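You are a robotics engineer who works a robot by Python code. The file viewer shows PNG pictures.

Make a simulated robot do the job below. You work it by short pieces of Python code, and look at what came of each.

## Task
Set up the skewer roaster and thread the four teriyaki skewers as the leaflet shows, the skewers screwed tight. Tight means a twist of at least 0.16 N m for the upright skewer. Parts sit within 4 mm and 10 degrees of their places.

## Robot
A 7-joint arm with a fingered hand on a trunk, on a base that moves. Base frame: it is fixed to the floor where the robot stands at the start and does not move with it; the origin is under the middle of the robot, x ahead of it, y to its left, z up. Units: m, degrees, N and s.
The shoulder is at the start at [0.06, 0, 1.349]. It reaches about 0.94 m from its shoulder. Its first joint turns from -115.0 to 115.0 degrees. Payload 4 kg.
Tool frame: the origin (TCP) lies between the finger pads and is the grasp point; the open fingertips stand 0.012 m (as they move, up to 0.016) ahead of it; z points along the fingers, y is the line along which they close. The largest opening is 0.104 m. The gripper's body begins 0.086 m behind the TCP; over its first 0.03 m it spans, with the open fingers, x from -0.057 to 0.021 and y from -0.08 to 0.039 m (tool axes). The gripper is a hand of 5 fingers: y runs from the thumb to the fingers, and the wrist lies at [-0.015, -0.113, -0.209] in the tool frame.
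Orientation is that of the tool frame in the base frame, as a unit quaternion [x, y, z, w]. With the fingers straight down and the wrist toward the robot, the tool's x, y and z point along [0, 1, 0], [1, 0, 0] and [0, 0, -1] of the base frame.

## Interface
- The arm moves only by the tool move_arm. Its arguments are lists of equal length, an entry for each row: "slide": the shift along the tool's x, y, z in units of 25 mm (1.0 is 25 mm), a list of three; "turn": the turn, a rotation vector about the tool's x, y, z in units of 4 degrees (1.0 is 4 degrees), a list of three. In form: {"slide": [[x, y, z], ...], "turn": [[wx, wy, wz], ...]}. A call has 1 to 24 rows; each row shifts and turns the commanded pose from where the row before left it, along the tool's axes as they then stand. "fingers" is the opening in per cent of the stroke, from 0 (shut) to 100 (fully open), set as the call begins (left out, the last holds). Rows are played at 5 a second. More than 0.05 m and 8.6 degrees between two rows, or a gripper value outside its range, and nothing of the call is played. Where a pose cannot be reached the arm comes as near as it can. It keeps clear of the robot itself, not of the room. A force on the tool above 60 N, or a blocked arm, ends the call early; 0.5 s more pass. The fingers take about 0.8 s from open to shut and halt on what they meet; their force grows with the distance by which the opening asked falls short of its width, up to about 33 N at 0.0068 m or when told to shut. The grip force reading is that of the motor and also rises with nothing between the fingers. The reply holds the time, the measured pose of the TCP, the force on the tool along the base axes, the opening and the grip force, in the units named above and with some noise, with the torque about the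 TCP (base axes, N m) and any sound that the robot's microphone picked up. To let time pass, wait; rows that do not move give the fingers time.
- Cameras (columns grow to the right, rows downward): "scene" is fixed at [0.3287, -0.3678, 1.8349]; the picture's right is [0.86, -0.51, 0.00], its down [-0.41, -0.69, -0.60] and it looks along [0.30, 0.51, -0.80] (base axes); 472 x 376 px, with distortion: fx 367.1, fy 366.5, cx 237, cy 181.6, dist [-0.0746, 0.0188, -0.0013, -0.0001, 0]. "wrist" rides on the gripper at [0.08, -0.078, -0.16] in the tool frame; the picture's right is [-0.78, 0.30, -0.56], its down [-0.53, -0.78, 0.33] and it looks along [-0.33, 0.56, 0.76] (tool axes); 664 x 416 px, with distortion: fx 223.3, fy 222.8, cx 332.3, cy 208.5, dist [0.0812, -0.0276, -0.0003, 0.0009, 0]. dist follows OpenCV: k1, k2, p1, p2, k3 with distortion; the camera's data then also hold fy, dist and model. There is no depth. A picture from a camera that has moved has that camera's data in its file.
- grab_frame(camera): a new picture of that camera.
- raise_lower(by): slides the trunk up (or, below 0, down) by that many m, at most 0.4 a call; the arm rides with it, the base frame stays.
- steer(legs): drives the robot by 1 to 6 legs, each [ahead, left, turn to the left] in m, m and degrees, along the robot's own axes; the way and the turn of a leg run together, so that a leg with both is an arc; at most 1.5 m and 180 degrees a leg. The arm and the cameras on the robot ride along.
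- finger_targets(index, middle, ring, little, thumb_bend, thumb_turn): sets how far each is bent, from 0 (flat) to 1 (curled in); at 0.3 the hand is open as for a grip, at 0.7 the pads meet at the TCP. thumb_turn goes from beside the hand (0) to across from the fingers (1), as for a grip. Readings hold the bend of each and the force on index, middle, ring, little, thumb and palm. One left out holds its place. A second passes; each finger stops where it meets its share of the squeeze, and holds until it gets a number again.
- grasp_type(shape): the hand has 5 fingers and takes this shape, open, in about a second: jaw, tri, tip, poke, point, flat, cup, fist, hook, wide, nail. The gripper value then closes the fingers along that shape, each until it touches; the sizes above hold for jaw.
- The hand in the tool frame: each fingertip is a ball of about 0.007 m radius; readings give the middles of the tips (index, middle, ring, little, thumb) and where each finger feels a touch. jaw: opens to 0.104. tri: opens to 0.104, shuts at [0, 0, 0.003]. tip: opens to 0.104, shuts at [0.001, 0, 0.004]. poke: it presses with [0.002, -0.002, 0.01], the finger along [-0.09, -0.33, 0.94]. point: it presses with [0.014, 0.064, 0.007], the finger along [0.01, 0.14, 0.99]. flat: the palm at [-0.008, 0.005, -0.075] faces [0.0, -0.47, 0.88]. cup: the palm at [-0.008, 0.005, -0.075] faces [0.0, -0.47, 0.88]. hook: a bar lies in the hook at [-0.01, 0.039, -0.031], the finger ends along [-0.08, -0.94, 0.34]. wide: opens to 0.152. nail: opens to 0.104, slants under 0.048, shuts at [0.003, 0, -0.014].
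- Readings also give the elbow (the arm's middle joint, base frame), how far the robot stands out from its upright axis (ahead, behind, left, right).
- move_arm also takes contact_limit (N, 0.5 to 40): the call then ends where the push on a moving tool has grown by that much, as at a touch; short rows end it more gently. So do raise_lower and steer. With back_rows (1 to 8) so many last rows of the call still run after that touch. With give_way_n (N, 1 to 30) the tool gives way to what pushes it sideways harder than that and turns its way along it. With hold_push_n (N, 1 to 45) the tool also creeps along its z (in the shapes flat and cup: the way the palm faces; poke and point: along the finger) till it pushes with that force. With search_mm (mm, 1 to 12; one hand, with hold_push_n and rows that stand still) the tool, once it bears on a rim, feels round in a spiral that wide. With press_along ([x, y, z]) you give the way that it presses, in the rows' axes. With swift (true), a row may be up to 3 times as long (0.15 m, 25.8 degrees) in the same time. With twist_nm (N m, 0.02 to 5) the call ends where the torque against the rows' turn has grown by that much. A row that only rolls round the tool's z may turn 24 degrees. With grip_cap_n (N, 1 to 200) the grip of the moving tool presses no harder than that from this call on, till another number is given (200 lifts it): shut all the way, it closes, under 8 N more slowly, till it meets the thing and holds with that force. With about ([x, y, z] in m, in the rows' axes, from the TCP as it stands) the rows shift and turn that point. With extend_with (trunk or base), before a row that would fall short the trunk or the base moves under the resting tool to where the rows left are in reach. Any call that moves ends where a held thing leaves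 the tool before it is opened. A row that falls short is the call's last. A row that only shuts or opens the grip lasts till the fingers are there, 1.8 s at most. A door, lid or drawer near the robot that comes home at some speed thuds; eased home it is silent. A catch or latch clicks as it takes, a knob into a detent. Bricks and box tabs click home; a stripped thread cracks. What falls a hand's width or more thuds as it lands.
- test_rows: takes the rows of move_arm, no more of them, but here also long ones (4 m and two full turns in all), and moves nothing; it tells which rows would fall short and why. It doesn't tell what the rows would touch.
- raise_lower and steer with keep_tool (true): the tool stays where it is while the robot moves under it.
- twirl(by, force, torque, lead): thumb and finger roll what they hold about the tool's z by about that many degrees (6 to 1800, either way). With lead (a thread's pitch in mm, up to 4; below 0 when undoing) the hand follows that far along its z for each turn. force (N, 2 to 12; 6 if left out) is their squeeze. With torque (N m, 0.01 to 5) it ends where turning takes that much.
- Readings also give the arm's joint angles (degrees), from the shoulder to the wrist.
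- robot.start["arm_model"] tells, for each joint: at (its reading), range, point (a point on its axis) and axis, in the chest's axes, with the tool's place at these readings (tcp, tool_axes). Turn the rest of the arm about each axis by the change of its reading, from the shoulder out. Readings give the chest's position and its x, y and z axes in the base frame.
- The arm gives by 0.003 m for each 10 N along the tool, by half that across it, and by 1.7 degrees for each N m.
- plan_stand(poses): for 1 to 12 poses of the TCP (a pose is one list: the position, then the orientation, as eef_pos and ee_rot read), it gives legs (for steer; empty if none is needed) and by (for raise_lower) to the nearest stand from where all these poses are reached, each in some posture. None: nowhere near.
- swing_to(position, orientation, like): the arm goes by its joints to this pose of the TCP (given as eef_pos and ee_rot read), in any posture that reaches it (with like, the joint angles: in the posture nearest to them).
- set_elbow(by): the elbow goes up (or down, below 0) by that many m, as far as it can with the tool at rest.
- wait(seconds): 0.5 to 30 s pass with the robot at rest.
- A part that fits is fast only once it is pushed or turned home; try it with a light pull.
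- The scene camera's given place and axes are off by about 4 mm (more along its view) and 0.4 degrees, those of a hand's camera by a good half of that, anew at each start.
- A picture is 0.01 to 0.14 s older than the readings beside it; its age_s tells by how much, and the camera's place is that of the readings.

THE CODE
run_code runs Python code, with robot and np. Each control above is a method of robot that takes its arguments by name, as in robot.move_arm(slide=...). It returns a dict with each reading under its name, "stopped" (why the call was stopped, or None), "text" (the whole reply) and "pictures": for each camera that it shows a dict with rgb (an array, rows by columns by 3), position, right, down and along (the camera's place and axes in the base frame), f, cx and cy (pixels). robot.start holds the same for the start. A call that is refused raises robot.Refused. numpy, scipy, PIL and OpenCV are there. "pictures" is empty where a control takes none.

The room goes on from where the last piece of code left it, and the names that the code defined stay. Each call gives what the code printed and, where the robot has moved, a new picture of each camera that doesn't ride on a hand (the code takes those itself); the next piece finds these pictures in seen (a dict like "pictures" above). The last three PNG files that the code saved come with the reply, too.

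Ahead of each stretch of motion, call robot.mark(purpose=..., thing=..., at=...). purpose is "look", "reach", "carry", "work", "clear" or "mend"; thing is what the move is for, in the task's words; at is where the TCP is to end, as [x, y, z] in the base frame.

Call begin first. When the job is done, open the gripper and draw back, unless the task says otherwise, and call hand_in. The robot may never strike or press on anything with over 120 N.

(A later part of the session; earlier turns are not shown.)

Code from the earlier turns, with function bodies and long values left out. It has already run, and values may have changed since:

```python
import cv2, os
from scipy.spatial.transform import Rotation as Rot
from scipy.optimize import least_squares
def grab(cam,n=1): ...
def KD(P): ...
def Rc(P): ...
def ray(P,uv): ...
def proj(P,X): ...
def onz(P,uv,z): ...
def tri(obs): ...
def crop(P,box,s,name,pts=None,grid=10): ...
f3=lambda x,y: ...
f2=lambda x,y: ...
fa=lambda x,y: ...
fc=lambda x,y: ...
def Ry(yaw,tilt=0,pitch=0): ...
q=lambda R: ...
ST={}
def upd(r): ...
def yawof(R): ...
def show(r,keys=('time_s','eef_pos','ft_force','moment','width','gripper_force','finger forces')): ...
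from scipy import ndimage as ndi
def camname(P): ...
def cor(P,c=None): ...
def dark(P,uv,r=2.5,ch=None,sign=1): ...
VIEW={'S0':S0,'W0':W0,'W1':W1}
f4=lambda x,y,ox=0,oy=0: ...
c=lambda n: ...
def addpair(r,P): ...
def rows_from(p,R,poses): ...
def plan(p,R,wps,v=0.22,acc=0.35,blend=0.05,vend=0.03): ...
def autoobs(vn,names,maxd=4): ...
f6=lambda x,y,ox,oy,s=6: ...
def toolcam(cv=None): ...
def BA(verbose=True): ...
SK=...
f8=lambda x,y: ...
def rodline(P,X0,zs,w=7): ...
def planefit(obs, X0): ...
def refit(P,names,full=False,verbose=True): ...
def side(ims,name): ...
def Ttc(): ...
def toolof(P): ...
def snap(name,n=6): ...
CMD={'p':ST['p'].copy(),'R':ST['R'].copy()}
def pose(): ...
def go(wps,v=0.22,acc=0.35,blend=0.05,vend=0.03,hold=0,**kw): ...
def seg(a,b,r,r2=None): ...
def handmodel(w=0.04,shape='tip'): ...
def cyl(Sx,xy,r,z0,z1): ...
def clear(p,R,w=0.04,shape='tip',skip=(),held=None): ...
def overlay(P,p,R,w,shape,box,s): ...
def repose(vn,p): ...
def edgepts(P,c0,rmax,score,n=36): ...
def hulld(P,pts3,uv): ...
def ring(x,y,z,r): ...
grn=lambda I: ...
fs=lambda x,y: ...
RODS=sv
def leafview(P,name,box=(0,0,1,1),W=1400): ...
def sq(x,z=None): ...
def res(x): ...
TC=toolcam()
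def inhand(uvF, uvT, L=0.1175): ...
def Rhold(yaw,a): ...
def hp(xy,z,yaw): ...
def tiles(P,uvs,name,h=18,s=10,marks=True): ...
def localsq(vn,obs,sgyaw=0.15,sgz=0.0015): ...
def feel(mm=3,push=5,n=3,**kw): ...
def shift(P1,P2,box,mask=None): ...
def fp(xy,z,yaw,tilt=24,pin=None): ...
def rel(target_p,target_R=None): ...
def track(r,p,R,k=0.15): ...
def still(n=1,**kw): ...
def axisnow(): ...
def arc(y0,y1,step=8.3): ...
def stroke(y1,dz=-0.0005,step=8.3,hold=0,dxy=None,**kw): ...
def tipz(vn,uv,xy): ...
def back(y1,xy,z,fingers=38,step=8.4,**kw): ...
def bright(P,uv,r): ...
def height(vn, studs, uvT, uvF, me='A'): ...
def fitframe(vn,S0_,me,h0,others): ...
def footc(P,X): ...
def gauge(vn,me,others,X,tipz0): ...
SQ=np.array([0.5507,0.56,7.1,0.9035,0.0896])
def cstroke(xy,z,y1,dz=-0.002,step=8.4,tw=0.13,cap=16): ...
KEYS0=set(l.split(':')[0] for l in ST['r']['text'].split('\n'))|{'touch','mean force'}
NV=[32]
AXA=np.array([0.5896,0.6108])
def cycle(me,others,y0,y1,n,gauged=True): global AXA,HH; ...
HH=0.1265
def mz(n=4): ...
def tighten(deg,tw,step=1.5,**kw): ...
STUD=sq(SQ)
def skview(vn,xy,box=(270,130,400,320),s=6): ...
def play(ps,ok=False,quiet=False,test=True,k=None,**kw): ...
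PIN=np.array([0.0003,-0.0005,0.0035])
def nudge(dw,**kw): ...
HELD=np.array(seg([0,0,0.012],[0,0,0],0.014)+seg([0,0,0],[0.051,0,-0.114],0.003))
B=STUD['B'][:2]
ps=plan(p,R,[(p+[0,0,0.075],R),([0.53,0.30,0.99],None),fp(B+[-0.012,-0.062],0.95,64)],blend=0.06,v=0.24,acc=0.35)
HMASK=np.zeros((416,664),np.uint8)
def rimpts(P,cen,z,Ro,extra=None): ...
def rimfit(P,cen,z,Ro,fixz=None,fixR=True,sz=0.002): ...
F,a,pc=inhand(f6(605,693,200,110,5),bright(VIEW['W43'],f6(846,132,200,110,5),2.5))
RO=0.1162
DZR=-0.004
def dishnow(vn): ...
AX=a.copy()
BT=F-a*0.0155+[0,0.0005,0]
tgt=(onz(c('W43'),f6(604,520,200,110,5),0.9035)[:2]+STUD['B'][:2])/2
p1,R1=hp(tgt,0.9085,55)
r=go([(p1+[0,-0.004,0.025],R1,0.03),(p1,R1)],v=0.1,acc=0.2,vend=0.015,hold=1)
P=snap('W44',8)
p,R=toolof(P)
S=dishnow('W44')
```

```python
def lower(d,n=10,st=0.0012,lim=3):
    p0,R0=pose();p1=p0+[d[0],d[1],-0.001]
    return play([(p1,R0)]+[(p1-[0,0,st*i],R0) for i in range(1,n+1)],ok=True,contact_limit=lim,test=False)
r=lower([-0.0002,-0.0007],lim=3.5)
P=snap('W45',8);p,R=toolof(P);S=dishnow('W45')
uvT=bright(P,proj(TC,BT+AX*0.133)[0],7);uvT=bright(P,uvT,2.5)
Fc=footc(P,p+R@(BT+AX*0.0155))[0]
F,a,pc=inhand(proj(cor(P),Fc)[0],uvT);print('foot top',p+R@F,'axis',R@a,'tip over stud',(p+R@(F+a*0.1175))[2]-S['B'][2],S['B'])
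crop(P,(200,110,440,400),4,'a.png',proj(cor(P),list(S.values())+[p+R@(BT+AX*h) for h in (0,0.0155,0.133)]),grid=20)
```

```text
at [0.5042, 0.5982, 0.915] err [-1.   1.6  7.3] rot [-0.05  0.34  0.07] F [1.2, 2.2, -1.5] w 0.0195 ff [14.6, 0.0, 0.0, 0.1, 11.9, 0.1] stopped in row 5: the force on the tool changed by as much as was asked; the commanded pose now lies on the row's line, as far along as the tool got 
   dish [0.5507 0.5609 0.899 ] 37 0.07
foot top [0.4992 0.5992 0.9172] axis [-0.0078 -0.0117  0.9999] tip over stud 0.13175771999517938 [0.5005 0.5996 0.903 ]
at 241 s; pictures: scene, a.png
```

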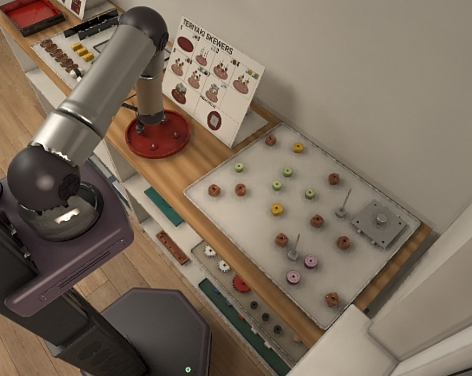

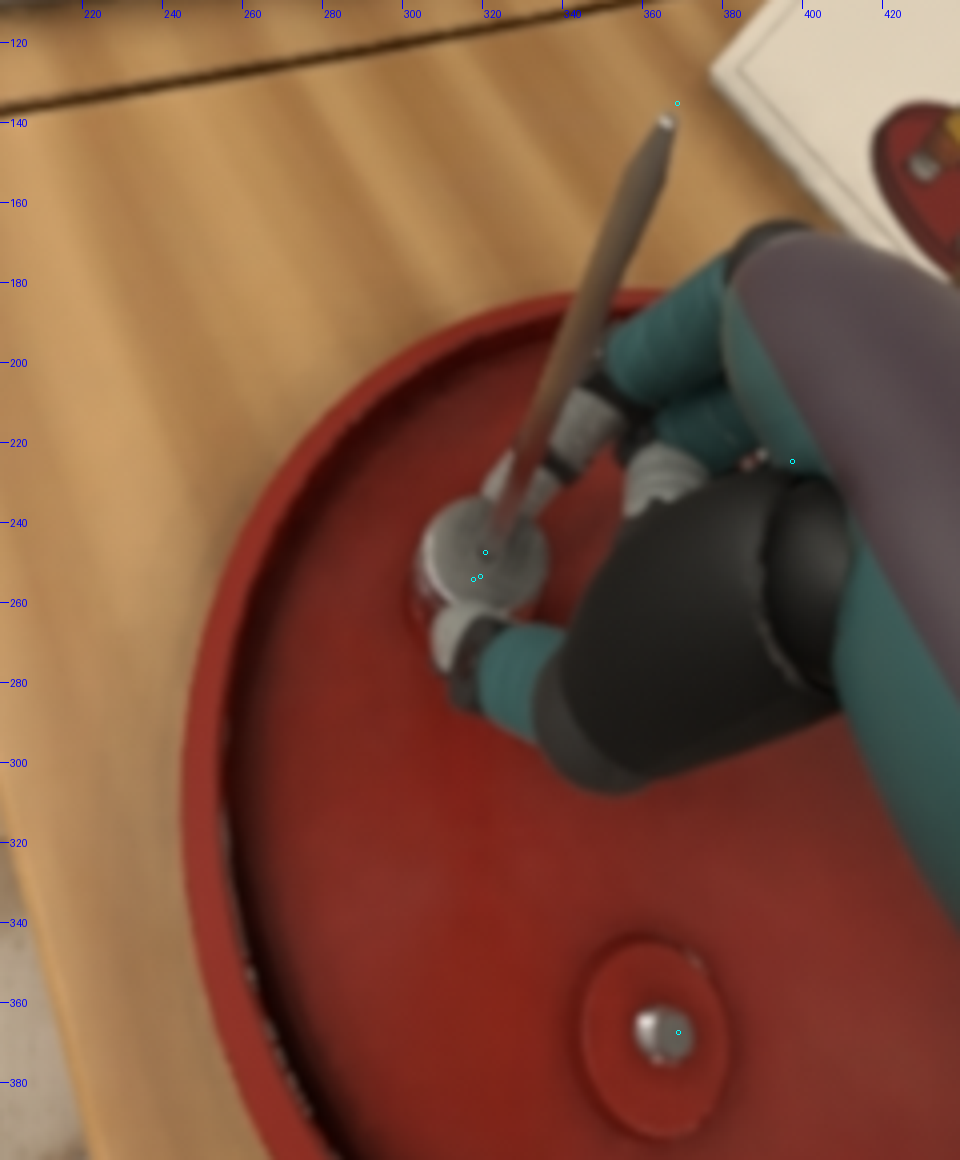

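```python
def firststroke(y1,pt,dxy=(0,0),dz=-0.003):
    p,R=pose();y0=yawof(R);cen=p+R@pt;ys=arc(y0,y1,8.4);ps=[]
    d=np.array([dxy[0],dxy[1],dz])
    ps=[(p+d*0.5,R),(p+d,R)]
    for i,y in enumerate(ys):
        Rn=Rot.from_euler('z',y-y0,degrees=True).as_matrix()@R
        ps.append((cen+d+[0,0,-0.0005*(i+1)/len(ys)]-Rn@pt,Rn))
    r=play(ps+[ps[-1]]*min(2,24-len(ps)),ok=True,twist_nm=0.13);print(r['moment'],r['fingertips'][0],r['fingertips'][4]);return r
robot.mark(purpose='work',thing='skewer',at=[0.5,0.6,0.91])
r=firststroke(-102,F-a*0.006,(0.0002,0.0002))
P=snap('W46',6);p,R=toolof(P);S=dishnow('W46')
uvT=bright(P,proj(TC,F+a*0.1175)[0],8);uvT=bright(P,uvT,2.5)
Fc=footc(P,p+R@F)[0]
F2,a2,pc=inhand(proj(cor(P),Fc)[0],uvT);print('foot top',p+R@F2,'axis',R@a2,'tip over stud',(p+R@(F2+a2*0.1175))[2]-S['B'][2],S['B'])
crop(P,(130,110,440,400),4,'a.png',proj(cor(P),list(S.values())+[p+R@(F2+a2*h) for h in (0,0.1175)]),grid=20)
```

```text
at [0.4946, 0.5991, 0.9149] err [0.1 0.6 3.4] rot [-0.13 -0.43  0.03] F [-1.58, 1.56, 5.29] w 0.0189 ff [14.7, 0.1, 0.1, 0.0, 16.0, 0.0]  
[-0.02, 0.0, 0.06] [0.0026, 0.0154, 0.0041] [0.0025, -0.0188, 0.003]
   dish [0.5522 0.5604 0.899 ] 51 0.13
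foot top [0.5018 0.6002 0.9174] axis [-0.0025  0.0139  0.9999] tip over stud 0.1318191689222048 [0.5021 0.5991 0.903 ]
at 246 s; pictures: scene, a.png
```

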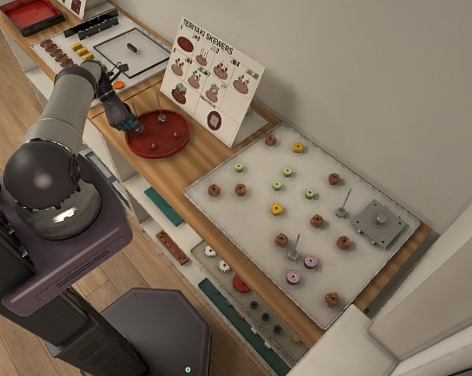

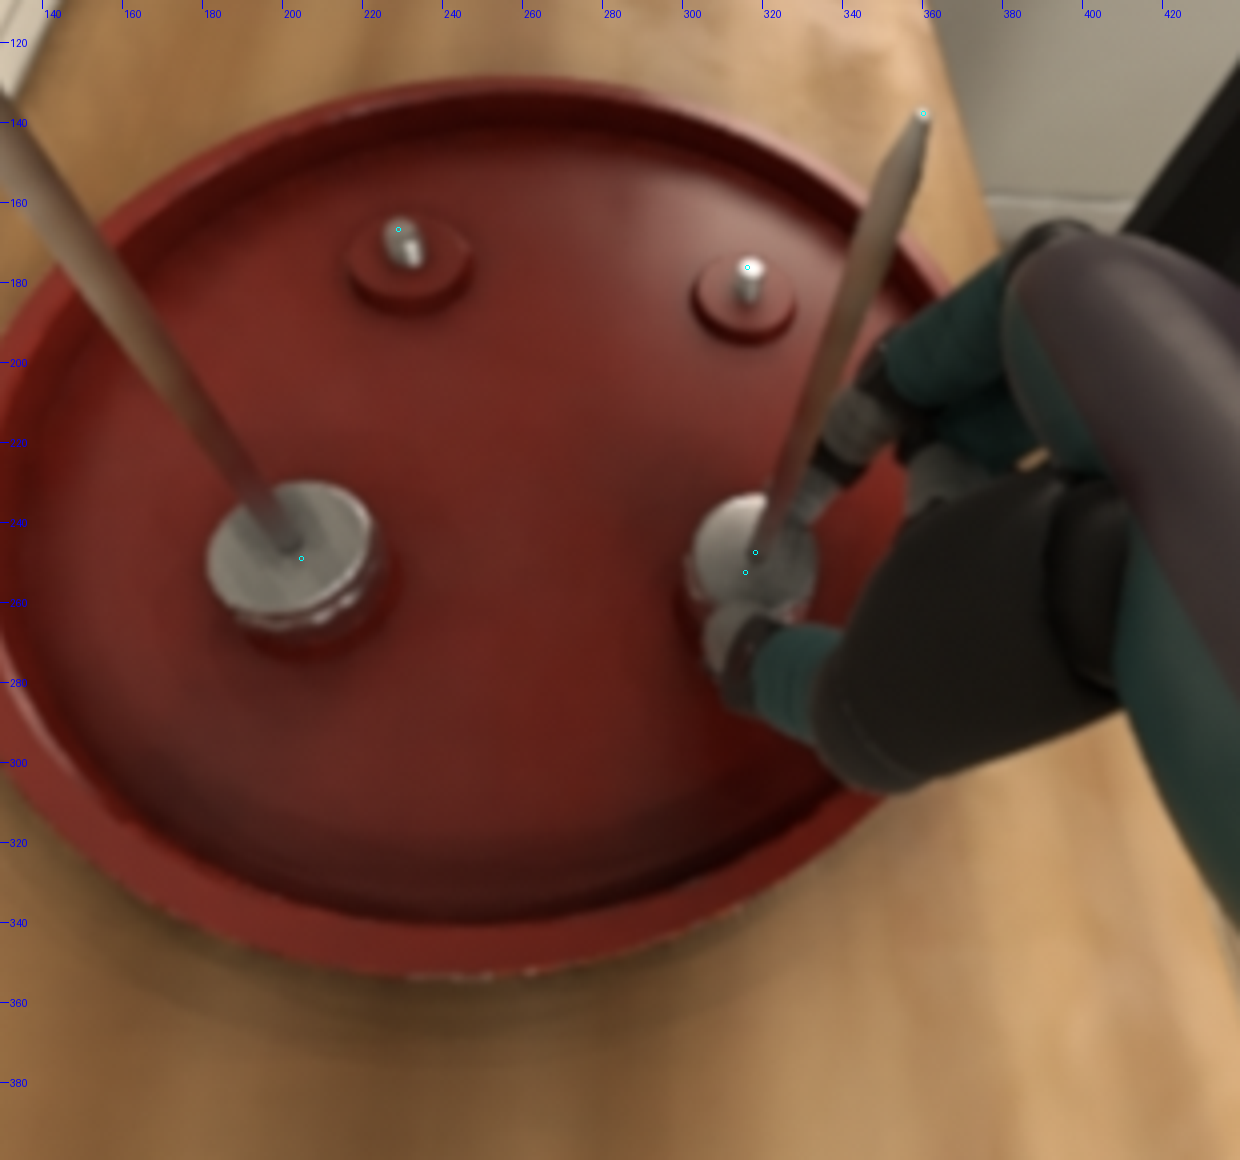

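```python
x=height('W46',{'C':f4(399,230,130,110),'D':bright(P,f4(751,268,130,110),4)},uvT,proj(cor(P),Fc)[0],'B')
p,R=pose()
r=play([(p+[0,0,0.002*i],R) for i in (1,2,3,3,3)],test=False,ok=True);print(r['eef_pos'],r['mean force'])
```

```text
W46 [ 0.5514  0.5611  7.3136  0.9038  0.1296 -0.0001  0.0001] [ 0.5 -0.4 -1.   0.1 -0.1 -0.2  0.8  0.8 -0.3  0.2]
  at [0.4944, 0.598, 0.9169] err [-0.1 -0.6 -1.2] rot [-0.26 -0.12 -0.25] F [-0.75, 3.75, -5.47] w 0.0169 ff [11.0, 0.0, 0.0, 0.0, 13.7, 0.0]  
[0.4944, 0.598, 0.9169] [-0.75, 3.75, -5.47]
at 248 s; pictures: scene
```

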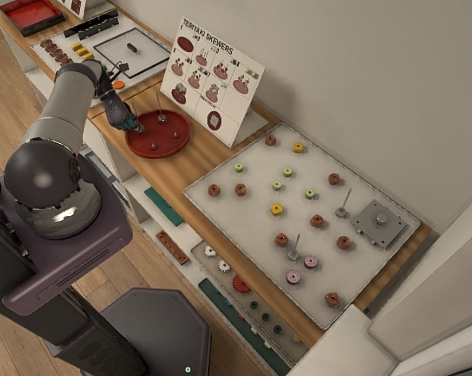

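```python
r=nudge([0,0,-0.003],quiet=True)
def cycle(me,y0,y1,n,startback=False):
    global AXA,HH
    sink=0.00125*abs(y1-y0)/360
    for i in range(n):
        zp=0.9035+HH-0.1175-0.0065
        if not(startback and i==0):
            r=cstroke(AXA,zp,y1,dz=-0.001)
            TURN[me]=TURN.get(me,0)+y0-yawof(ST['R'])
            if r['stopped'] or r['width']<0.012: return r
            HH-=sink;zp-=sink
        r=back(y0,AXA,zp,quiet=True)
        vn='W%d'%NV[0];NV[0]+=1;snap(vn,5)
        x,n_,e_=rimfit(VIEW[vn],SQ[:2],SQ[3]+DZR,RO)
        Fc=footc(VIEW[vn],[*AXA,x[2]-DZR+HH-0.1175])[0]
        e=(ST['p']-CMD['p'])[:2];m=Fc[:2]-0.33*e;print('   axis',m,'err',(e*1000).round(1),'dish',x[:3],'HH %.4f'%HH,'turned',round(TURN.get(me,0)))
        if np.linalg.norm(m-AXA)>0.004: raise RuntimeError('axis moved')
        AXA=AXA+0.4*(m-AXA);SQ[:2]+=0.3*(x[:2]-SQ[:2])
        off=ST['R'].T@(np.r_[Fc[:2]-(ST['p']+ST['R']@PIN)[:2],0])
        if abs(off[0])>0.0022: print('   nudge',off);nudge(0.7*np.r_[Fc[:2]-(ST['p']+ST['R']@PIN)[:2],0],quiet=True)
    return r
TURN={'B':157};NV[0]=50
POS={'A':AXA.copy()}
AXA=np.array([0.5008,0.5996]);HH=0.1295
r=cycle('B',56,-102,5,startback=True)
crop(VIEW['W%d'%(NV[0]-1)],(200,110,440,400),3,'a.png',grid=20)
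```

```text
axis [0.4993 0.5998] err [-0.3 -1.1] dish [0.5505 0.5606 0.8994] HH 0.1295 turned 157
  stroke to -102 [0.4972, 0.6001, 0.913] F [0.1, 0.6, 4.2] M [-0.07, 0.0, 0.02] tips [0.0013, 0.0166, 0.0038] [0.0021, -0.0188, 0.0028] w 0.0212 None []
   axis [0.5005 0.6001] err [-0.3 -0.3] dish [0.5517 0.5611 0.8992] HH 0.1290 turned 315
  stroke to -102 [0.4958, 0.6007, 0.9117] F [3.2, -0.1, 4.9] M [-0.04, -0.03, 0.01] tips [0.0001, 0.0163, 0.0037] [0.0021, -0.0184, 0.0029] w 0.02 None []
   axis [0.4999 0.5999] err [-2.2 -0.4] dish [0.5504 0.5609 0.8987] HH 0.1284 turned 473
  stroke to -102 [0.4969, 0.5993, 0.9119] F [5.0, 0.6, 5.5] M [-0.03, -0.05, 0.04] tips [0.0009, 0.0148, 0.003] [0.0034, -0.0188, 0.0028] w 0.0211 None []
   axis [0.5003 0.5991] err [-3.  -1.1] dish [0.5506 0.5598 0.8986] HH 0.1279 turned 631
  stroke to -102 [0.4971, 0.6001, 0.9107] F [6.3, 1.8, 4.2] M [-0.05, -0.02, 0.05] tips [0.0008, 0.0162, 0.0032] [0.0028, -0.0177, 0.0028] w 0.0223 None []
   axis [0.501  0.5985] err [-3.3 -1.8] dish [0.5513 0.5593 0.8996] HH 0.1273 turned 789
   nudge [-0.0024  0.0024 -0.0011]
at 302 s; pictures: scene, a.png
```

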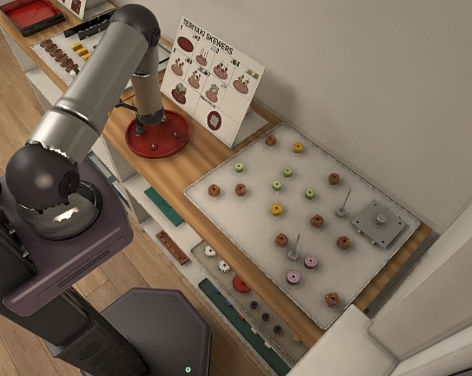

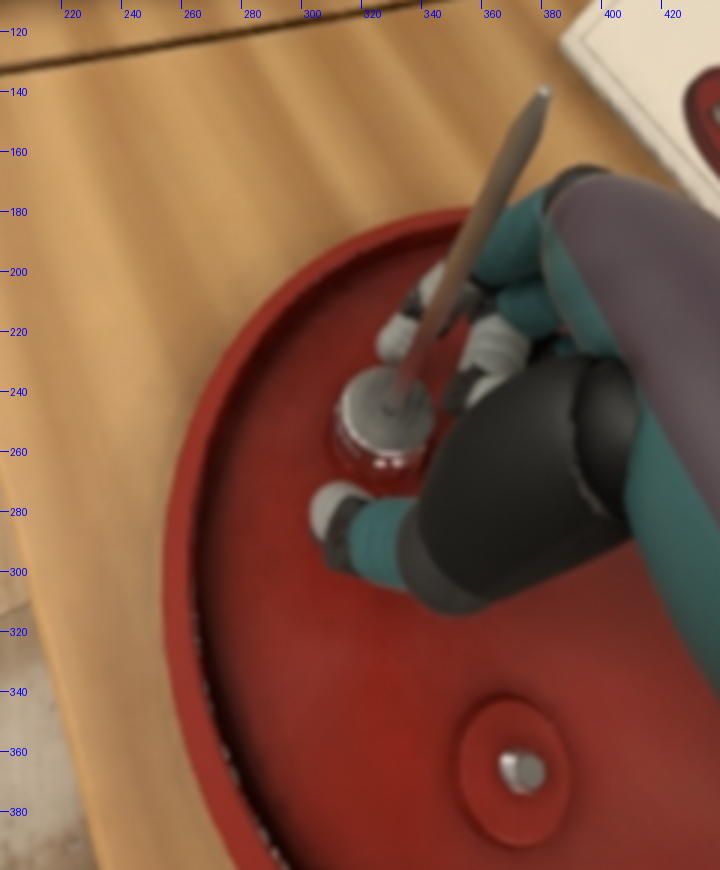

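```python
def cstroke(xy,z,y1,dz=0.0,step=8.4,tw=0.13,cap=15):
    p,R=pose();y0=yawof(R);c0=p+R@PIN;c1=np.array([xy[0],xy[1],z])
    ys=arc(y0,y1,step);ps=[(p,R)]
    for i,y in enumerate(ys):
        Rn=Ry(y,24);t=min(1,(i+1)/3)
        ps.append((np.r_[(c0+(c1-c0)*t)[:2],c0[2]+dz*(i+1)/len(ys)]-Rn@PIN,Rn))
    r=play(ps,ok=True,fingers=0,grip_cap_n=cap,twist_nm=tw,quiet=True,k=0)
    print('  stroke to %.0f'%yawof(ST['R']),r['eef_pos'],'F',r['ft_force'],'M',r['moment'],'tips',r['fingertips'][0],r['fingertips'][4],'w',r['width'],r['stopped'] or '',[l for l in r['text'].split('\n') if l.split(':')[0] not in KEYS0 and not l.startswith('stopped')] or '')
    return r
def cycle(me,y0,y1,n,startback=False):
    global AXA,HH
    sink=0.00125*abs(y1-y0)/360
    for i in range(n):
        zp=0.9035+HH-0.1175-0.0065
        if not(startback and i==0):
            r=cstroke(AXA,zp,y1,dz=-sink)
            TURN[me]=TURN.get(me,0)+y0-yawof(ST['R'])
            if r['stopped'] or r['width']<0.012: return r
            HH-=sink;zp-=sink
        r=back(y0,AXA,zp,quiet=True,k=0.6)
        vn='W%d'%NV[0];NV[0]+=1;snap(vn,5)
        x,n_,e_=rimfit(VIEW[vn],SQ[:2],SQ[3]+DZR,RO)
        Fc=footc(VIEW[vn],[*AXA,x[2]-DZR+HH-0.1175])[0]
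        e=(ST['p']-CMD['p'])/0.4;m=Fc[:2];print('   axis',m,'err',(e*1000).round(1),'dish',x[:3],'HH %.4f'%HH,'turned',round(TURN.get(me,0)))
        if np.linalg.norm(m-AXA)>0.004: raise RuntimeError('axis moved')
        AXA=AXA+0.4*(m-AXA);SQ[:2]+=0.3*(x[:2]-SQ[:2])
        off=ST['R'].T@(np.r_[Fc[:2]-(ST['p']+ST['R']@PIN)[:2],0])
        if abs(off[0])>0.0025: print('   nudge',off);nudge(0.7*np.r_[Fc[:2]-(ST['p']+ST['R']@PIN)[:2],0],quiet=True)
    return r
CMD['p']=CMD['p']+0.7*(ST['p']-CMD['p']);CMD['R']=CMD['R']@Rot.from_rotvec(0.7*Rot.from_matrix(CMD['R'].T@ST['R']).as_rotvec()).as_matrix()
AXA=np.array([0.4999,0.5988])
r=cycle('B',56,-102,6);print(TURN)
P=snap('Wx',5);crop(P,(130,110,440,400),3,'a.png',grid=20)
```

```text
stroke to -102 [0.4986, 0.6008, 0.911] F [3.8, 3.5, 6.7] M [0.06, -0.06, 0.01] tips [0.0008, 0.0156, 0.0028] [0.0008, -0.0177, 0.0031] w 0.0232  
   axis [0.4989 0.6002] err [-1.3  0.1  0.3] dish [0.5502 0.5614 0.8988] HH 0.1268 turned 947
  stroke to -102 [0.4967, 0.6004, 0.9105] F [3.5, 4.4, 2.9] M [0.03, -0.03, 0.04] tips [0.0007, 0.0166, 0.0034] [0.002, -0.0174, 0.0032] w 0.0245  
   axis [0.5007 0.5999] err [-0.8  0.6  0.3] dish [0.5519 0.5609 0.8991] HH 0.1262 turned 1105
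  stroke to -101 [0.4979, 0.5996, 0.9092] F [3.8, 0.2, 4.7] M [-0.01, -0.03, 0.06] tips [0.0004, 0.0165, 0.0034] [-0.0003, -0.0178, 0.0027] w 0.0235  
   axis [0.4996 0.5985] err [-1.6 -1.8 -0.5] dish [0.5509 0.5595 0.8993] HH 0.1257 turned 1262
  stroke to -102 [0.497, 0.6014, 0.9088] F [2.7, 3.6, 2.7] M [0.03, -0.03, 0.02] tips [0.0007, 0.018, 0.0026] [0.0011, -0.017, 0.003] w 0.0243  
   axis [0.4994 0.5993] err [-2.1  1.4  0.5] dish [0.5507 0.5604 0.8985] HH 0.1251 turned 1420
  stroke to 13 [0.4999, 0.5994, 0.9109] F [-1.0, 2.0, 0.4] M [0.05, -0.02, 0.11] tips [0.0005, 0.0176, 0.0037] [-0.0003, -0.0171, 0.0031] w 0.0226 stopped in row 8: the torque grew by the amount asked; the commanded pose is now the measured one 
{'B': np.float64(1463.5523364114717)}
at 354 s; pictures: scene, a.png
```

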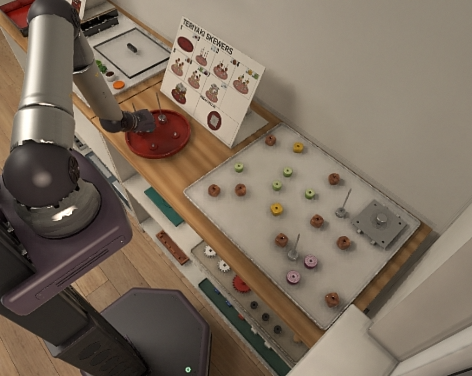

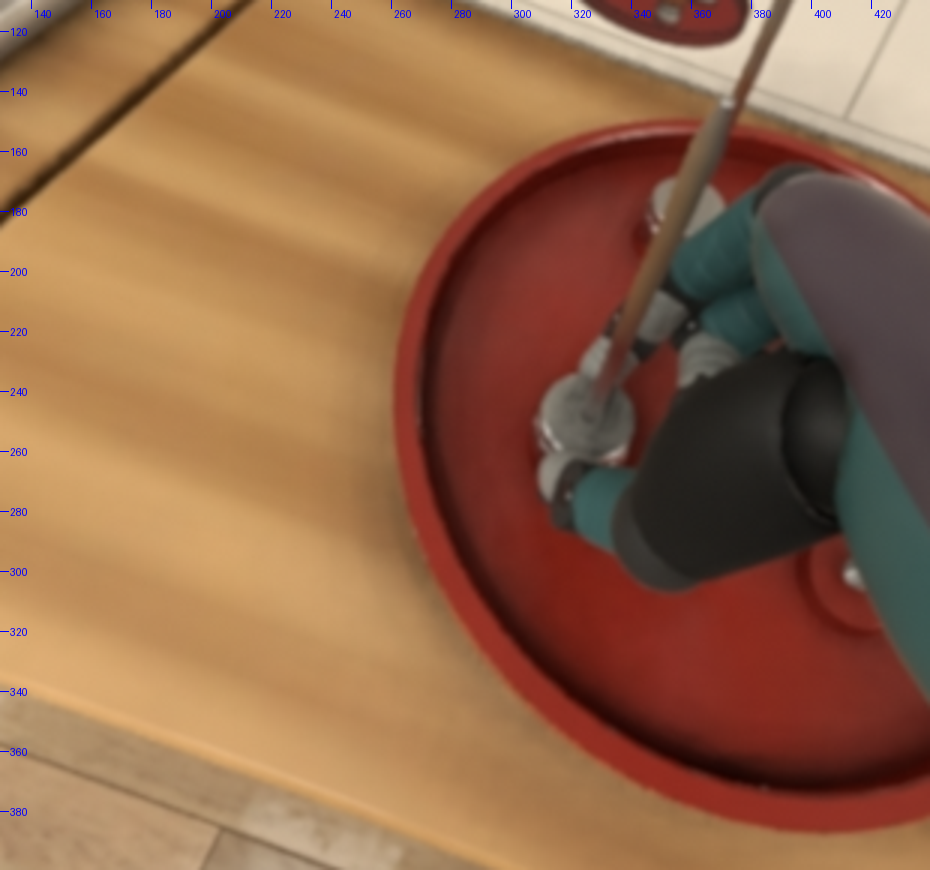

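```python
r=tighten(27,0.14,grip_cap_n=18)
print(mz(3))
```

```text
tighten to -14.1 [0.4998, 0.5994, 0.9108] F [2.6, 2.4, 0.9] M [-0.02, -0.04, -0.01] tips [0.0032, 0.0072, 0.0033] [0.0089, 0.0022, -0.001] w 0.0061 None []
(array([-0.021, -0.032,  0.04 ]), -0.004)
at 360 s; pictures: scene
```

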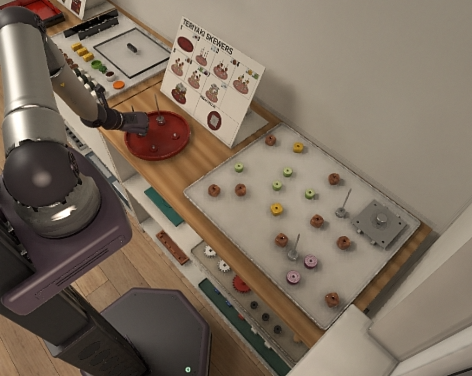

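```python
print(ST['r']['text'])
P=snap('Wy',6);p,R=toolof(P)
x,n_,e_=rimfit(P,SQ[:2],SQ[3]+DZR,RO);print(x,n_,e_)
crop(P,(200,90,460,400),4,'a.png',proj(cor(P),[[*AXA,z] for z in (0.8945,0.911,1.0285)]+list(sq(SQ).values())),grid=20)
print([p+R@np.array(ST['r']['fingertips'][i]) for i in (0,4)])
```

```text
time_s: 359.8
eef_pos: [0.5009, 0.5993, 0.9106]
ee_rot: [0.771, 0.6, 0.171, -0.131]
ft_force: [2.8, 4.2, 0.9]
mean force: [3.06, 4.13, 1.72]
moment: [0.07, -0.03, 0.05]
width: 0.006
gripper_force: 18.3
shape: tip
bend: [0.7, 1.0, 1.0, 1.0, 0.73, 0.99]
finger forces: [0.0, 0.0, 0.0, 0.1, 1.0, 0.0]
fingertips: [[0.001, 0.0061, 0.0034], [-0.0085, -0.0025, -0.0593], [-0.0238, -0.0041, -0.066], [-0.0369, -0.0049, -0.07], [0.0085, 0.0022, -0.0007]]
touch: [-, -, -, -, [0.0008, -0.0063, -0.024]]
joint angles: [-68.9, 77.9, -10.5, 87.8, 79.0, -29.2, 20.1]
elbow: [0.284, 0.4536, 1.429]
trunk travel left (down, up): [-0.935, 0.055]
robot x, y, heading: [0.1746, 0.0999, 11.9]
stands out: [0.453, 0.276, 0.438, 0.276]
chest position: [0.1769, 0.1047, 1.3551]
chest axes: [[0.9784, 0.2069, -0.0013], [-0.2069, 0.9784, -0.0028], [0.0007, 0.003, 1.0]]
[0.548  0.5542 0.8991 0.1162] 4 0.05070479242117454
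[array([0.5074, 0.6001, 0.908 ]), array([0.5048, 0.606 , 0.9148])]
at 360 s; pictures: a.png
```

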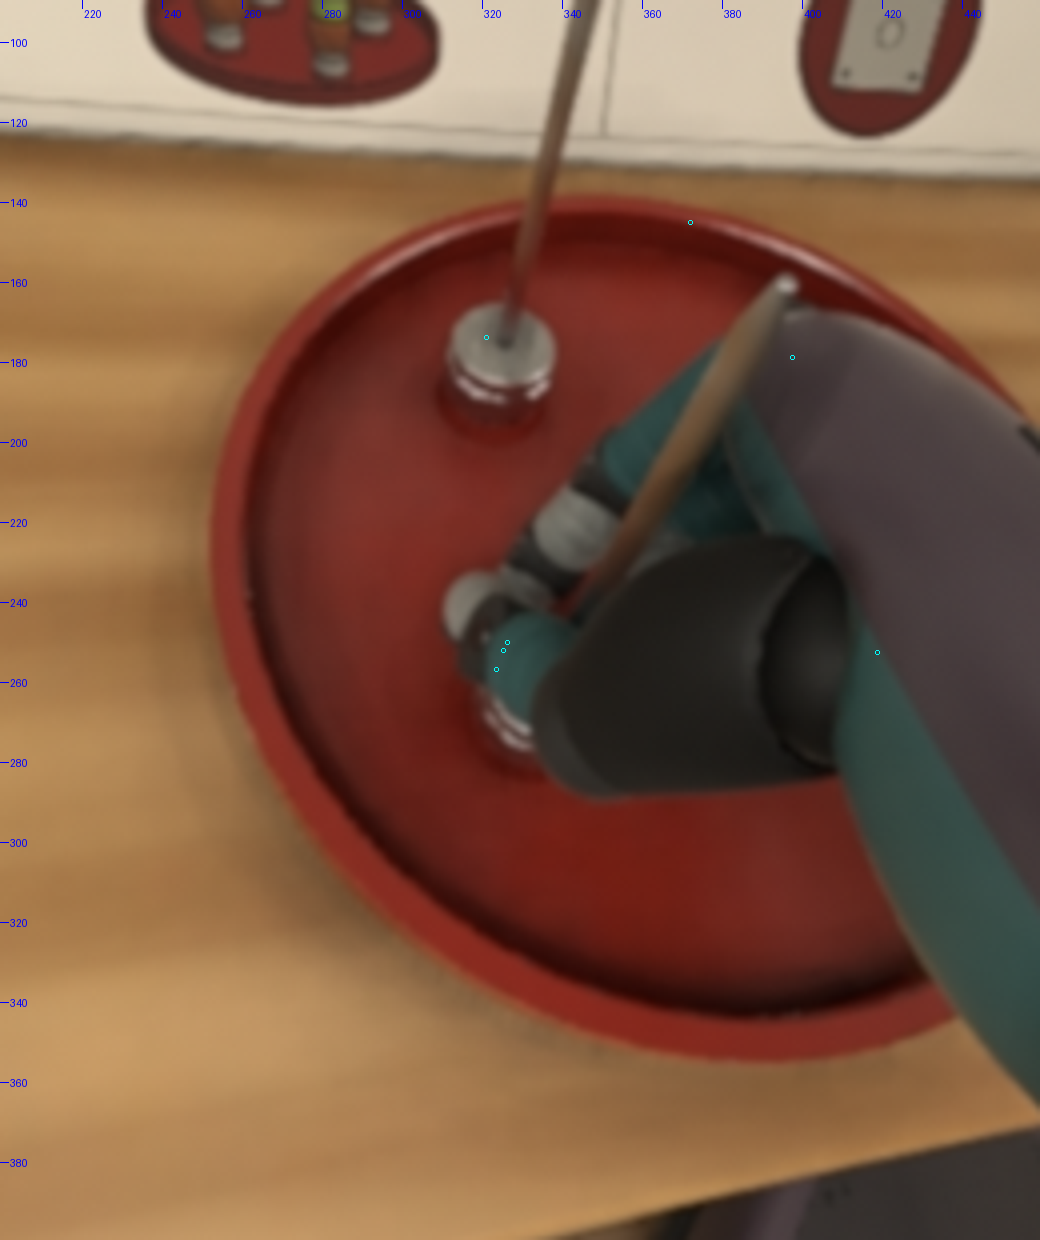

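```python
P=VIEW['Wy'];Ap=onz(cor(P),f4(503,342,200,90),0.911);Bp=onz(cor(P),f4(785,285,200,90),1.0285);print(Ap,Bp,np.linalg.norm((Ap-Bp)[:2]))
robot.mark(purpose='mend',thing='skewer',at=[float(Bp[0]),float(Bp[1]),0.905])
CMD['p']=ST['p'].copy()
p,R=pose()
r=go([(p+[-0.001,-0.002,0.010],R)],v=0.04,acc=0.15,ok=True,test=False)
p,R=pose()
r=play([(p,R)]+plan(p,R,[fp(Bp,0.920,-5)],v=0.05,acc=0.15),fingers=40,test=False,k=0.5)
P=snap('Wz',6);p,R=toolof(P)
Fb=footc(P,[*Bp[:2],0.911])[0];print(Fb)
d=(Ap-Bp)[:2];yw=np.degrees(np.arctan2(d[1],d[0]));cen=(Ap[:2]+Fb[:2])/2+0.0448*np.array([np.sin(np.radians(yw)),-np.cos(np.radians(yw))]);print(cen,yw)
x,n_,e_=rimfit(P,cen,SQ[3]+DZR,RO);print(x,n_,e_)
crop(P,(200,90,460,400),4,'a.png',proj(cor(P),[[*Fb[:2],z] for z in (0.8945,0.911,1.0285)]),grid=20)
```

```text
[0.5825 0.6063 0.911 ] [0.493  0.5896 1.0285] 0.09103411666061237
  at [0.4975, 0.5978, 0.9189] err [-2.4  0.5 -1.7] rot [0.09 0.06 0.15] F [-0.8, 2.1, -0.9] w 0.0061 ff [0.0, 0.1, 0.0, 0.0, 2.4, 0.0]  
  at [0.4937, 0.5878, 0.922] err [ 0.3 -0.1 -1.1] rot [0.1  0.13 0.06] F [-0.5, 0.0, -0.2] w 0.0419 ff [0.0, 0.0, 0.0, 0.0, 0.0, 0.1]  
[0.4921 0.5902 0.911 ]
[0.5455 0.5542] 10.568278818752754
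[0.546  0.5542 0.8983 0.1162] 40 0.07764106875214616
at 363 s; pictures: scene, a.png
```

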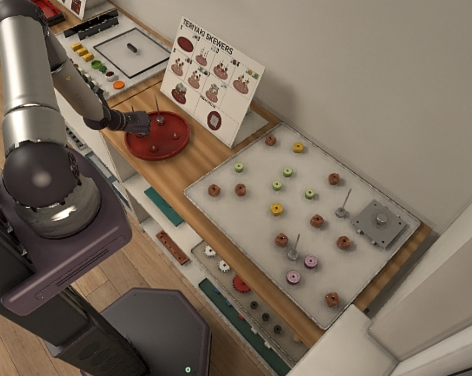

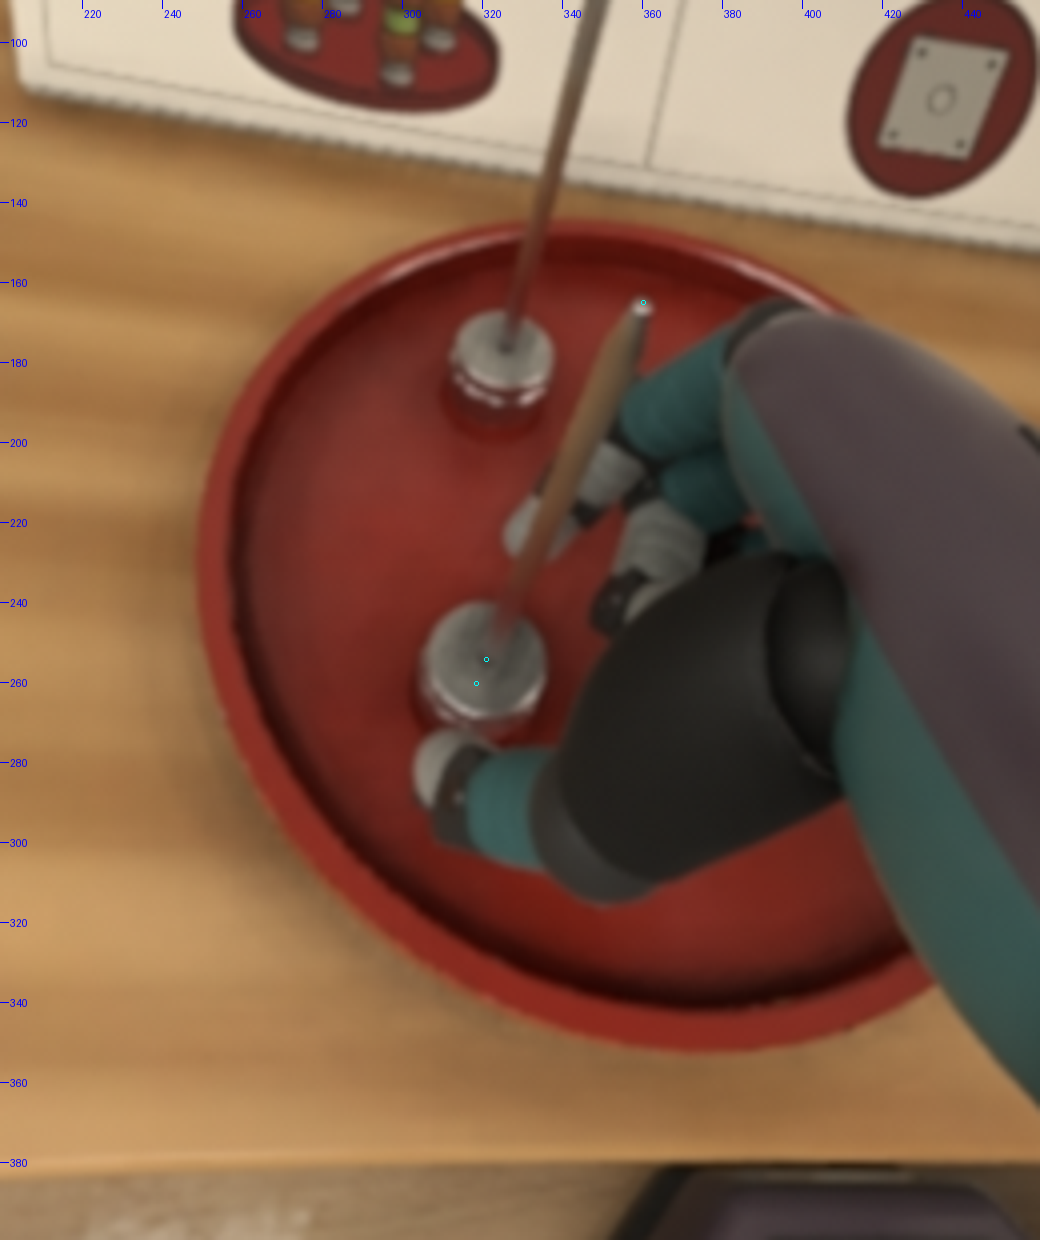

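```python
SQ[:3]=[0.5458,0.5543,10.4];STUD=sq(SQ);AXA=Fb[:2].copy()+[0.0003,-0.0002];RODS['A']=(STUD['A'][:2],0.8945,1.029)
PIN=np.array([0.0003,-0.0003,0.0035])
r=go([fp(AXA,0.9003,0)],v=0.05,acc=0.12,vend=0.015,fingers=36,test=False,k=0.4)
P=snap('Wz',5);p,R=toolof(P);x=rimfit(P,SQ[:2],SQ[3]+DZR,RO)[0];Fb=footc(P,[*AXA,x[2]+0.0115])[0]
d=Fb-(p+R@PIN);print('foot top above pinch',d,'tool',R.T@np.r_[d[:2],0],x)
assert abs((R.T@np.r_[d[:2],0])[0])<0.0016
r=still(1,fingers=0,grip_cap_n=17,k=0);print(r['fingertips'],r['touch'])
P=snap('Wz',5);crop(P,(270,130,400,320),5,'a.png')
```

```text
at [0.4926, 0.5878, 0.9032] err [-0.1 -0.5 -0.2] rot [0.24 0.03 0.25] F [-0.1, -0.4, 0.1] w 0.0365 ff [0.1, 0.1, 0.0, 0.0, 0.0, 0.1]  
foot top above pinch [ 0.0006 -0.0002  0.0106] tool [-0.0001  0.0006 -0.0001] [0.546  0.5532 0.8992 0.1162]
  at [0.4929, 0.5881, 0.9029] err [ 0.3 -0.  -0.4] rot [ 0.22 -0.03 -0.02] F [0.42, -0.05, 0.09] w 0.0248 ff [15.7, 0.0, 0.0, 0.1, 14.5, 0.0]  
[[-0.0005, 0.0184, 0.0037], [-0.0087, -0.0025, -0.0501], [-0.0256, -0.0069, -0.0592], [-0.0357, -0.0074, -0.0651], [0.001, -0.0174, 0.0022]] [[0.0, 0.0134, 0.0041], None, None, None, [0.0007, -0.0136, 0.002]]
at 365 s; pictures: scene, a.png
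```

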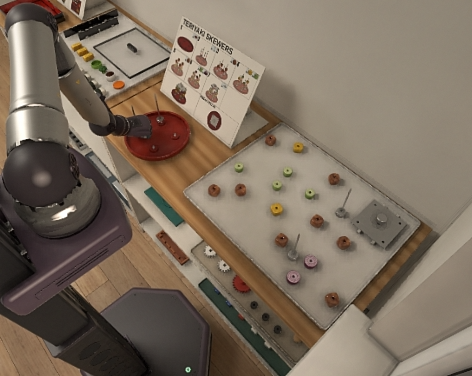

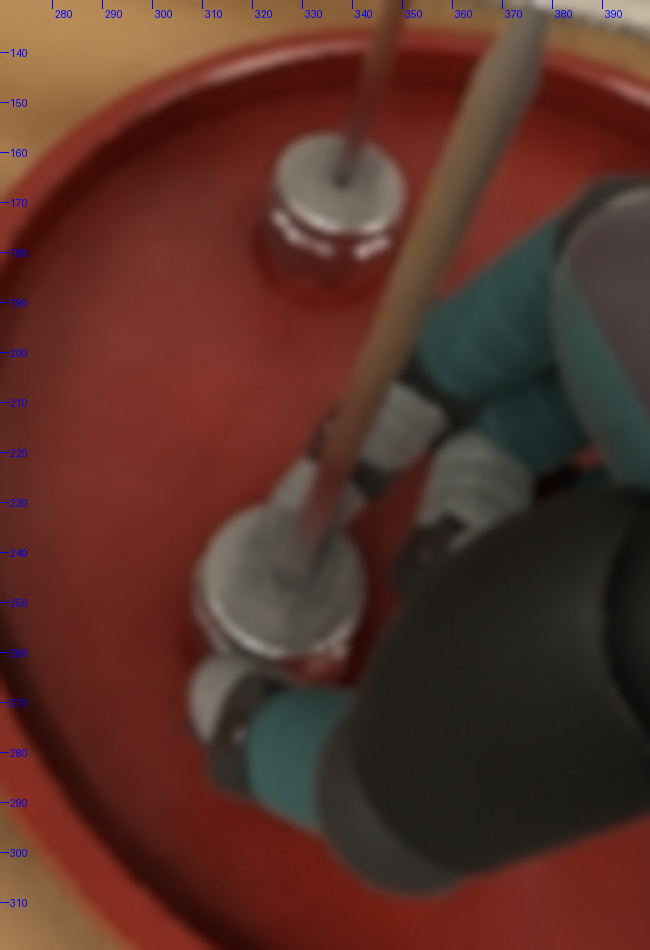

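```python
robot.mark(purpose='work',thing='skewer',at=[float(AXA[0]),float(AXA[1]),0.903])
r=tighten(15,0.21,k=0)
print(r['touch'],mz(3))
P=snap('Wz',5);print(rimfit(P,SQ[:2],SQ[3]+DZR,RO));crop(P,(270,130,400,320),5,'a.png')
```

```text
tighten to -14.4 [0.4924, 0.5883, 0.9037] F [-1.2, -0.9, -0.6] M [-0.02, -0.01, 0.13] tips [0.0014, 0.0178, 0.0042] [-0.002, -0.0172, 0.0017] w 0.0227 None []
[[0.0011, 0.0142, 0.0044], None, None, None, [-0.001, -0.0135, 0.0028]] (array([0.107, 0.126, 0.136]), 0.123)
(array([0.5455, 0.5538, 0.899 , 0.1162]), 47, 0.08655538825612374)
at 370 s; pictures: scene, a.png
```

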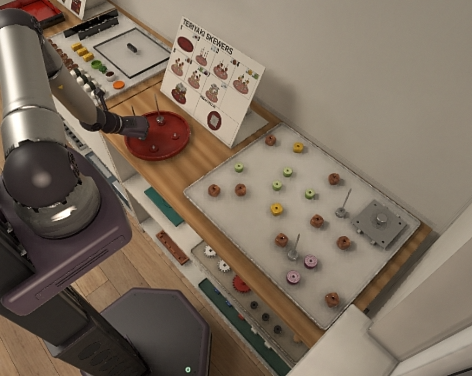

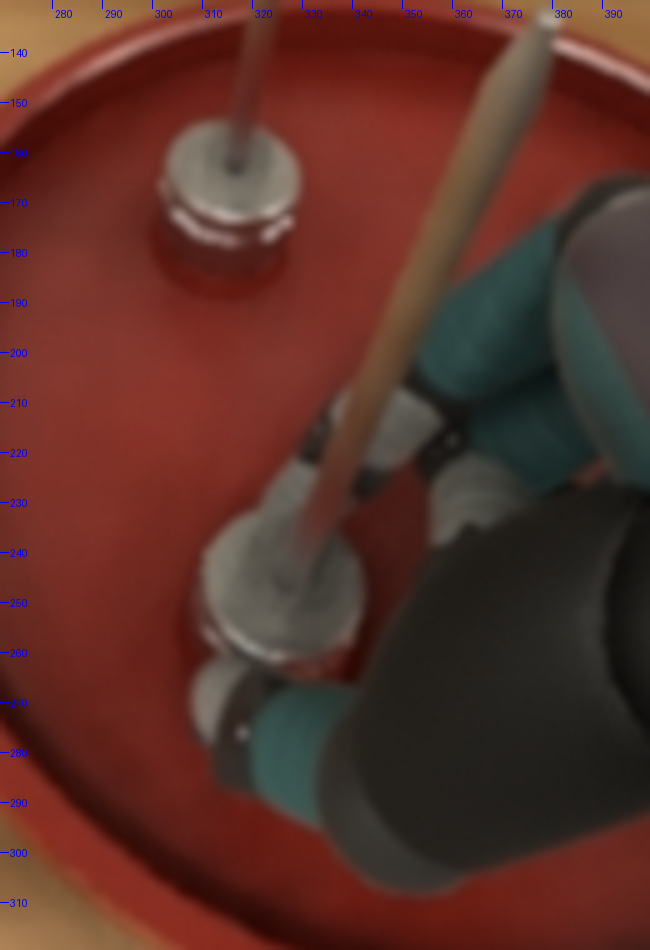

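```python
r=tighten(13.5,0.12,k=0)
print(r['touch'],mz(3))
P=snap('Wz',5);print(rimfit(P,SQ[:2],SQ[3]+DZR,RO));crop(P,(270,130,400,320),5,'a.png')
```

```text
tighten to -27.9 [0.4919, 0.5882, 0.9039] F [-0.9, -0.4, -1.6] M [-0.03, -0.03, 0.23] tips [0.0004, 0.0183, 0.0037] [0.0, -0.0189, 0.0025] w 0.0218 None []
[[-0.001, 0.0141, 0.0027], None, None, None, [0.001, -0.0135, 0.0024]] (array([0.218, 0.198, 0.239]), 0.218)
(array([0.5455, 0.5538, 0.8989, 0.1162]), 49, 0.13460339706286573)
at 375 s; pictures: scene, a.png
```

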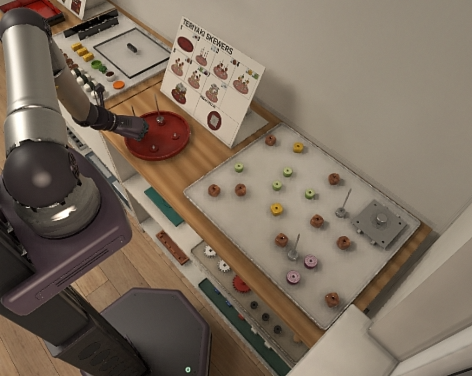

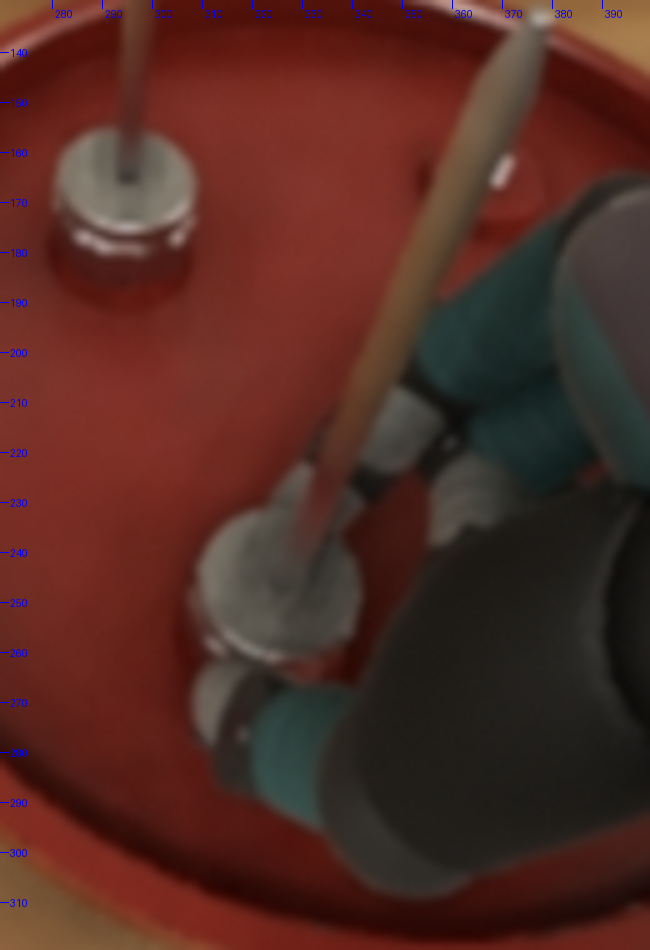

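```python
r=tighten(4.5,0.07,k=0)
print(mz(2))
RODS['B']=(AXA.copy(),0.8945,1.029)
for s_ in ('s3','s4'): print(s_,[(y,clear(*fp(SK[s_],0.897,y),w=0.038,skip=(s_+'f',s_))[0]) for y in range(-10,80,10)])
print('C',[(y,clear(*fp(STUD['C'],0.9,y),w=0.04)[0]) for y in list(range(-70,-40,5))+list(range(90,135,10))])
```

```text
tighten to -32.2 [0.4921, 0.5888, 0.9039] F [-0.7, 0.3, -0.2] M [0.01, 0.03, 0.24] tips [0.0004, 0.0183, 0.0037] [-0.001, -0.019, 0.003] w 0.022 None []
(array([0.269, 0.248]), 0.259)
s3 [(-10, (5, 'o1')), (0, (5, 'o1')), (10, (4, 'o1')), (20, (4, 'o1')), (30, (4, 'o1')), (40, (4, 'o1')), (50, (5, 'o1')), (60, (7, 'c6')), (70, (1, 'c6'))]
s4 [(-10, (11, 'plate')), (0, (12, 'plate')), (10, (11, 'plate')), (20, (11, 'plate')), (30, (11, 'plate')), (40, (11, 'plate')), (50, (12, 'plate')), (60, (12, 'plate')), (70, (12, 'plate'))]
C [(-70, (-17, 'B')), (-65, (-9, 'B')), (-60, (0, 'B')), (-55, (9, 'B')), (-50, (18, 'B')), (-45, (28, 'B')), (90, (32, 'Af')), (100, (29, 'Af')), (110, (28, 'Af')), (120, (28, 'Af')), (130, (22, 'leaflet'))]
at 377 s; pictures: scene
```

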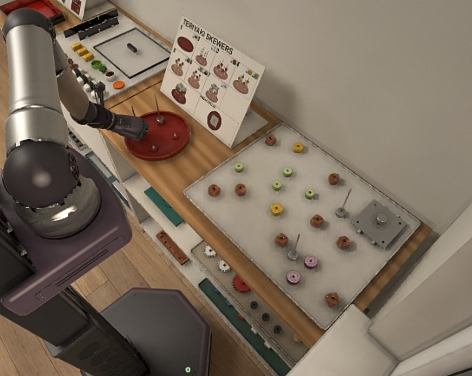

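```python
def toskewer(name,yg,via):
    robot.mark(purpose='clear',thing='skewer',at=[*map(float,AXA),1.06])
    r=still(1,fingers=37,quiet=True,k=0.5)
    robot.mark(purpose='reach',thing='skewer',at=[*map(float,SK[name]),0.90])
    p,R=pose();y0=yawof(R)
    ps=plan(p,R,[fp(AXA,1.07,y0)+(0.025,),(via,None),fp(SK[name],1.07,yg)+(0.03,),fp(SK[name],1.0,yg),fp(SK[name],0.925,yg)],v=0.245,acc=0.45)
    cl=[clear(a,b,0.04,skip=('Af','Bf','Cf','Df'))[0] for a,b in ps];print(len(ps),min(cl))
    assert min(cl)[0]>=8
    return play(ps)
POS['B']=AXA.copy()
yg=55
r=toskewer('s3',yg,[0.58,0.28,1.11])
skview('W70',SK['s3']).save('a.png')
```

```text
23 (10, 'B')
  at [0.689, -0.0708, 0.9253] err [-1.6 -1.8 -2.8] rot [0.22 0.51 0.01] F [-0.1, 1.3, -0.2] w 0.0396 ff [0.1, 0.1, 0.1, 0.1, 0.0, 0.0]
at 384 s; pictures: scene, a.png
```

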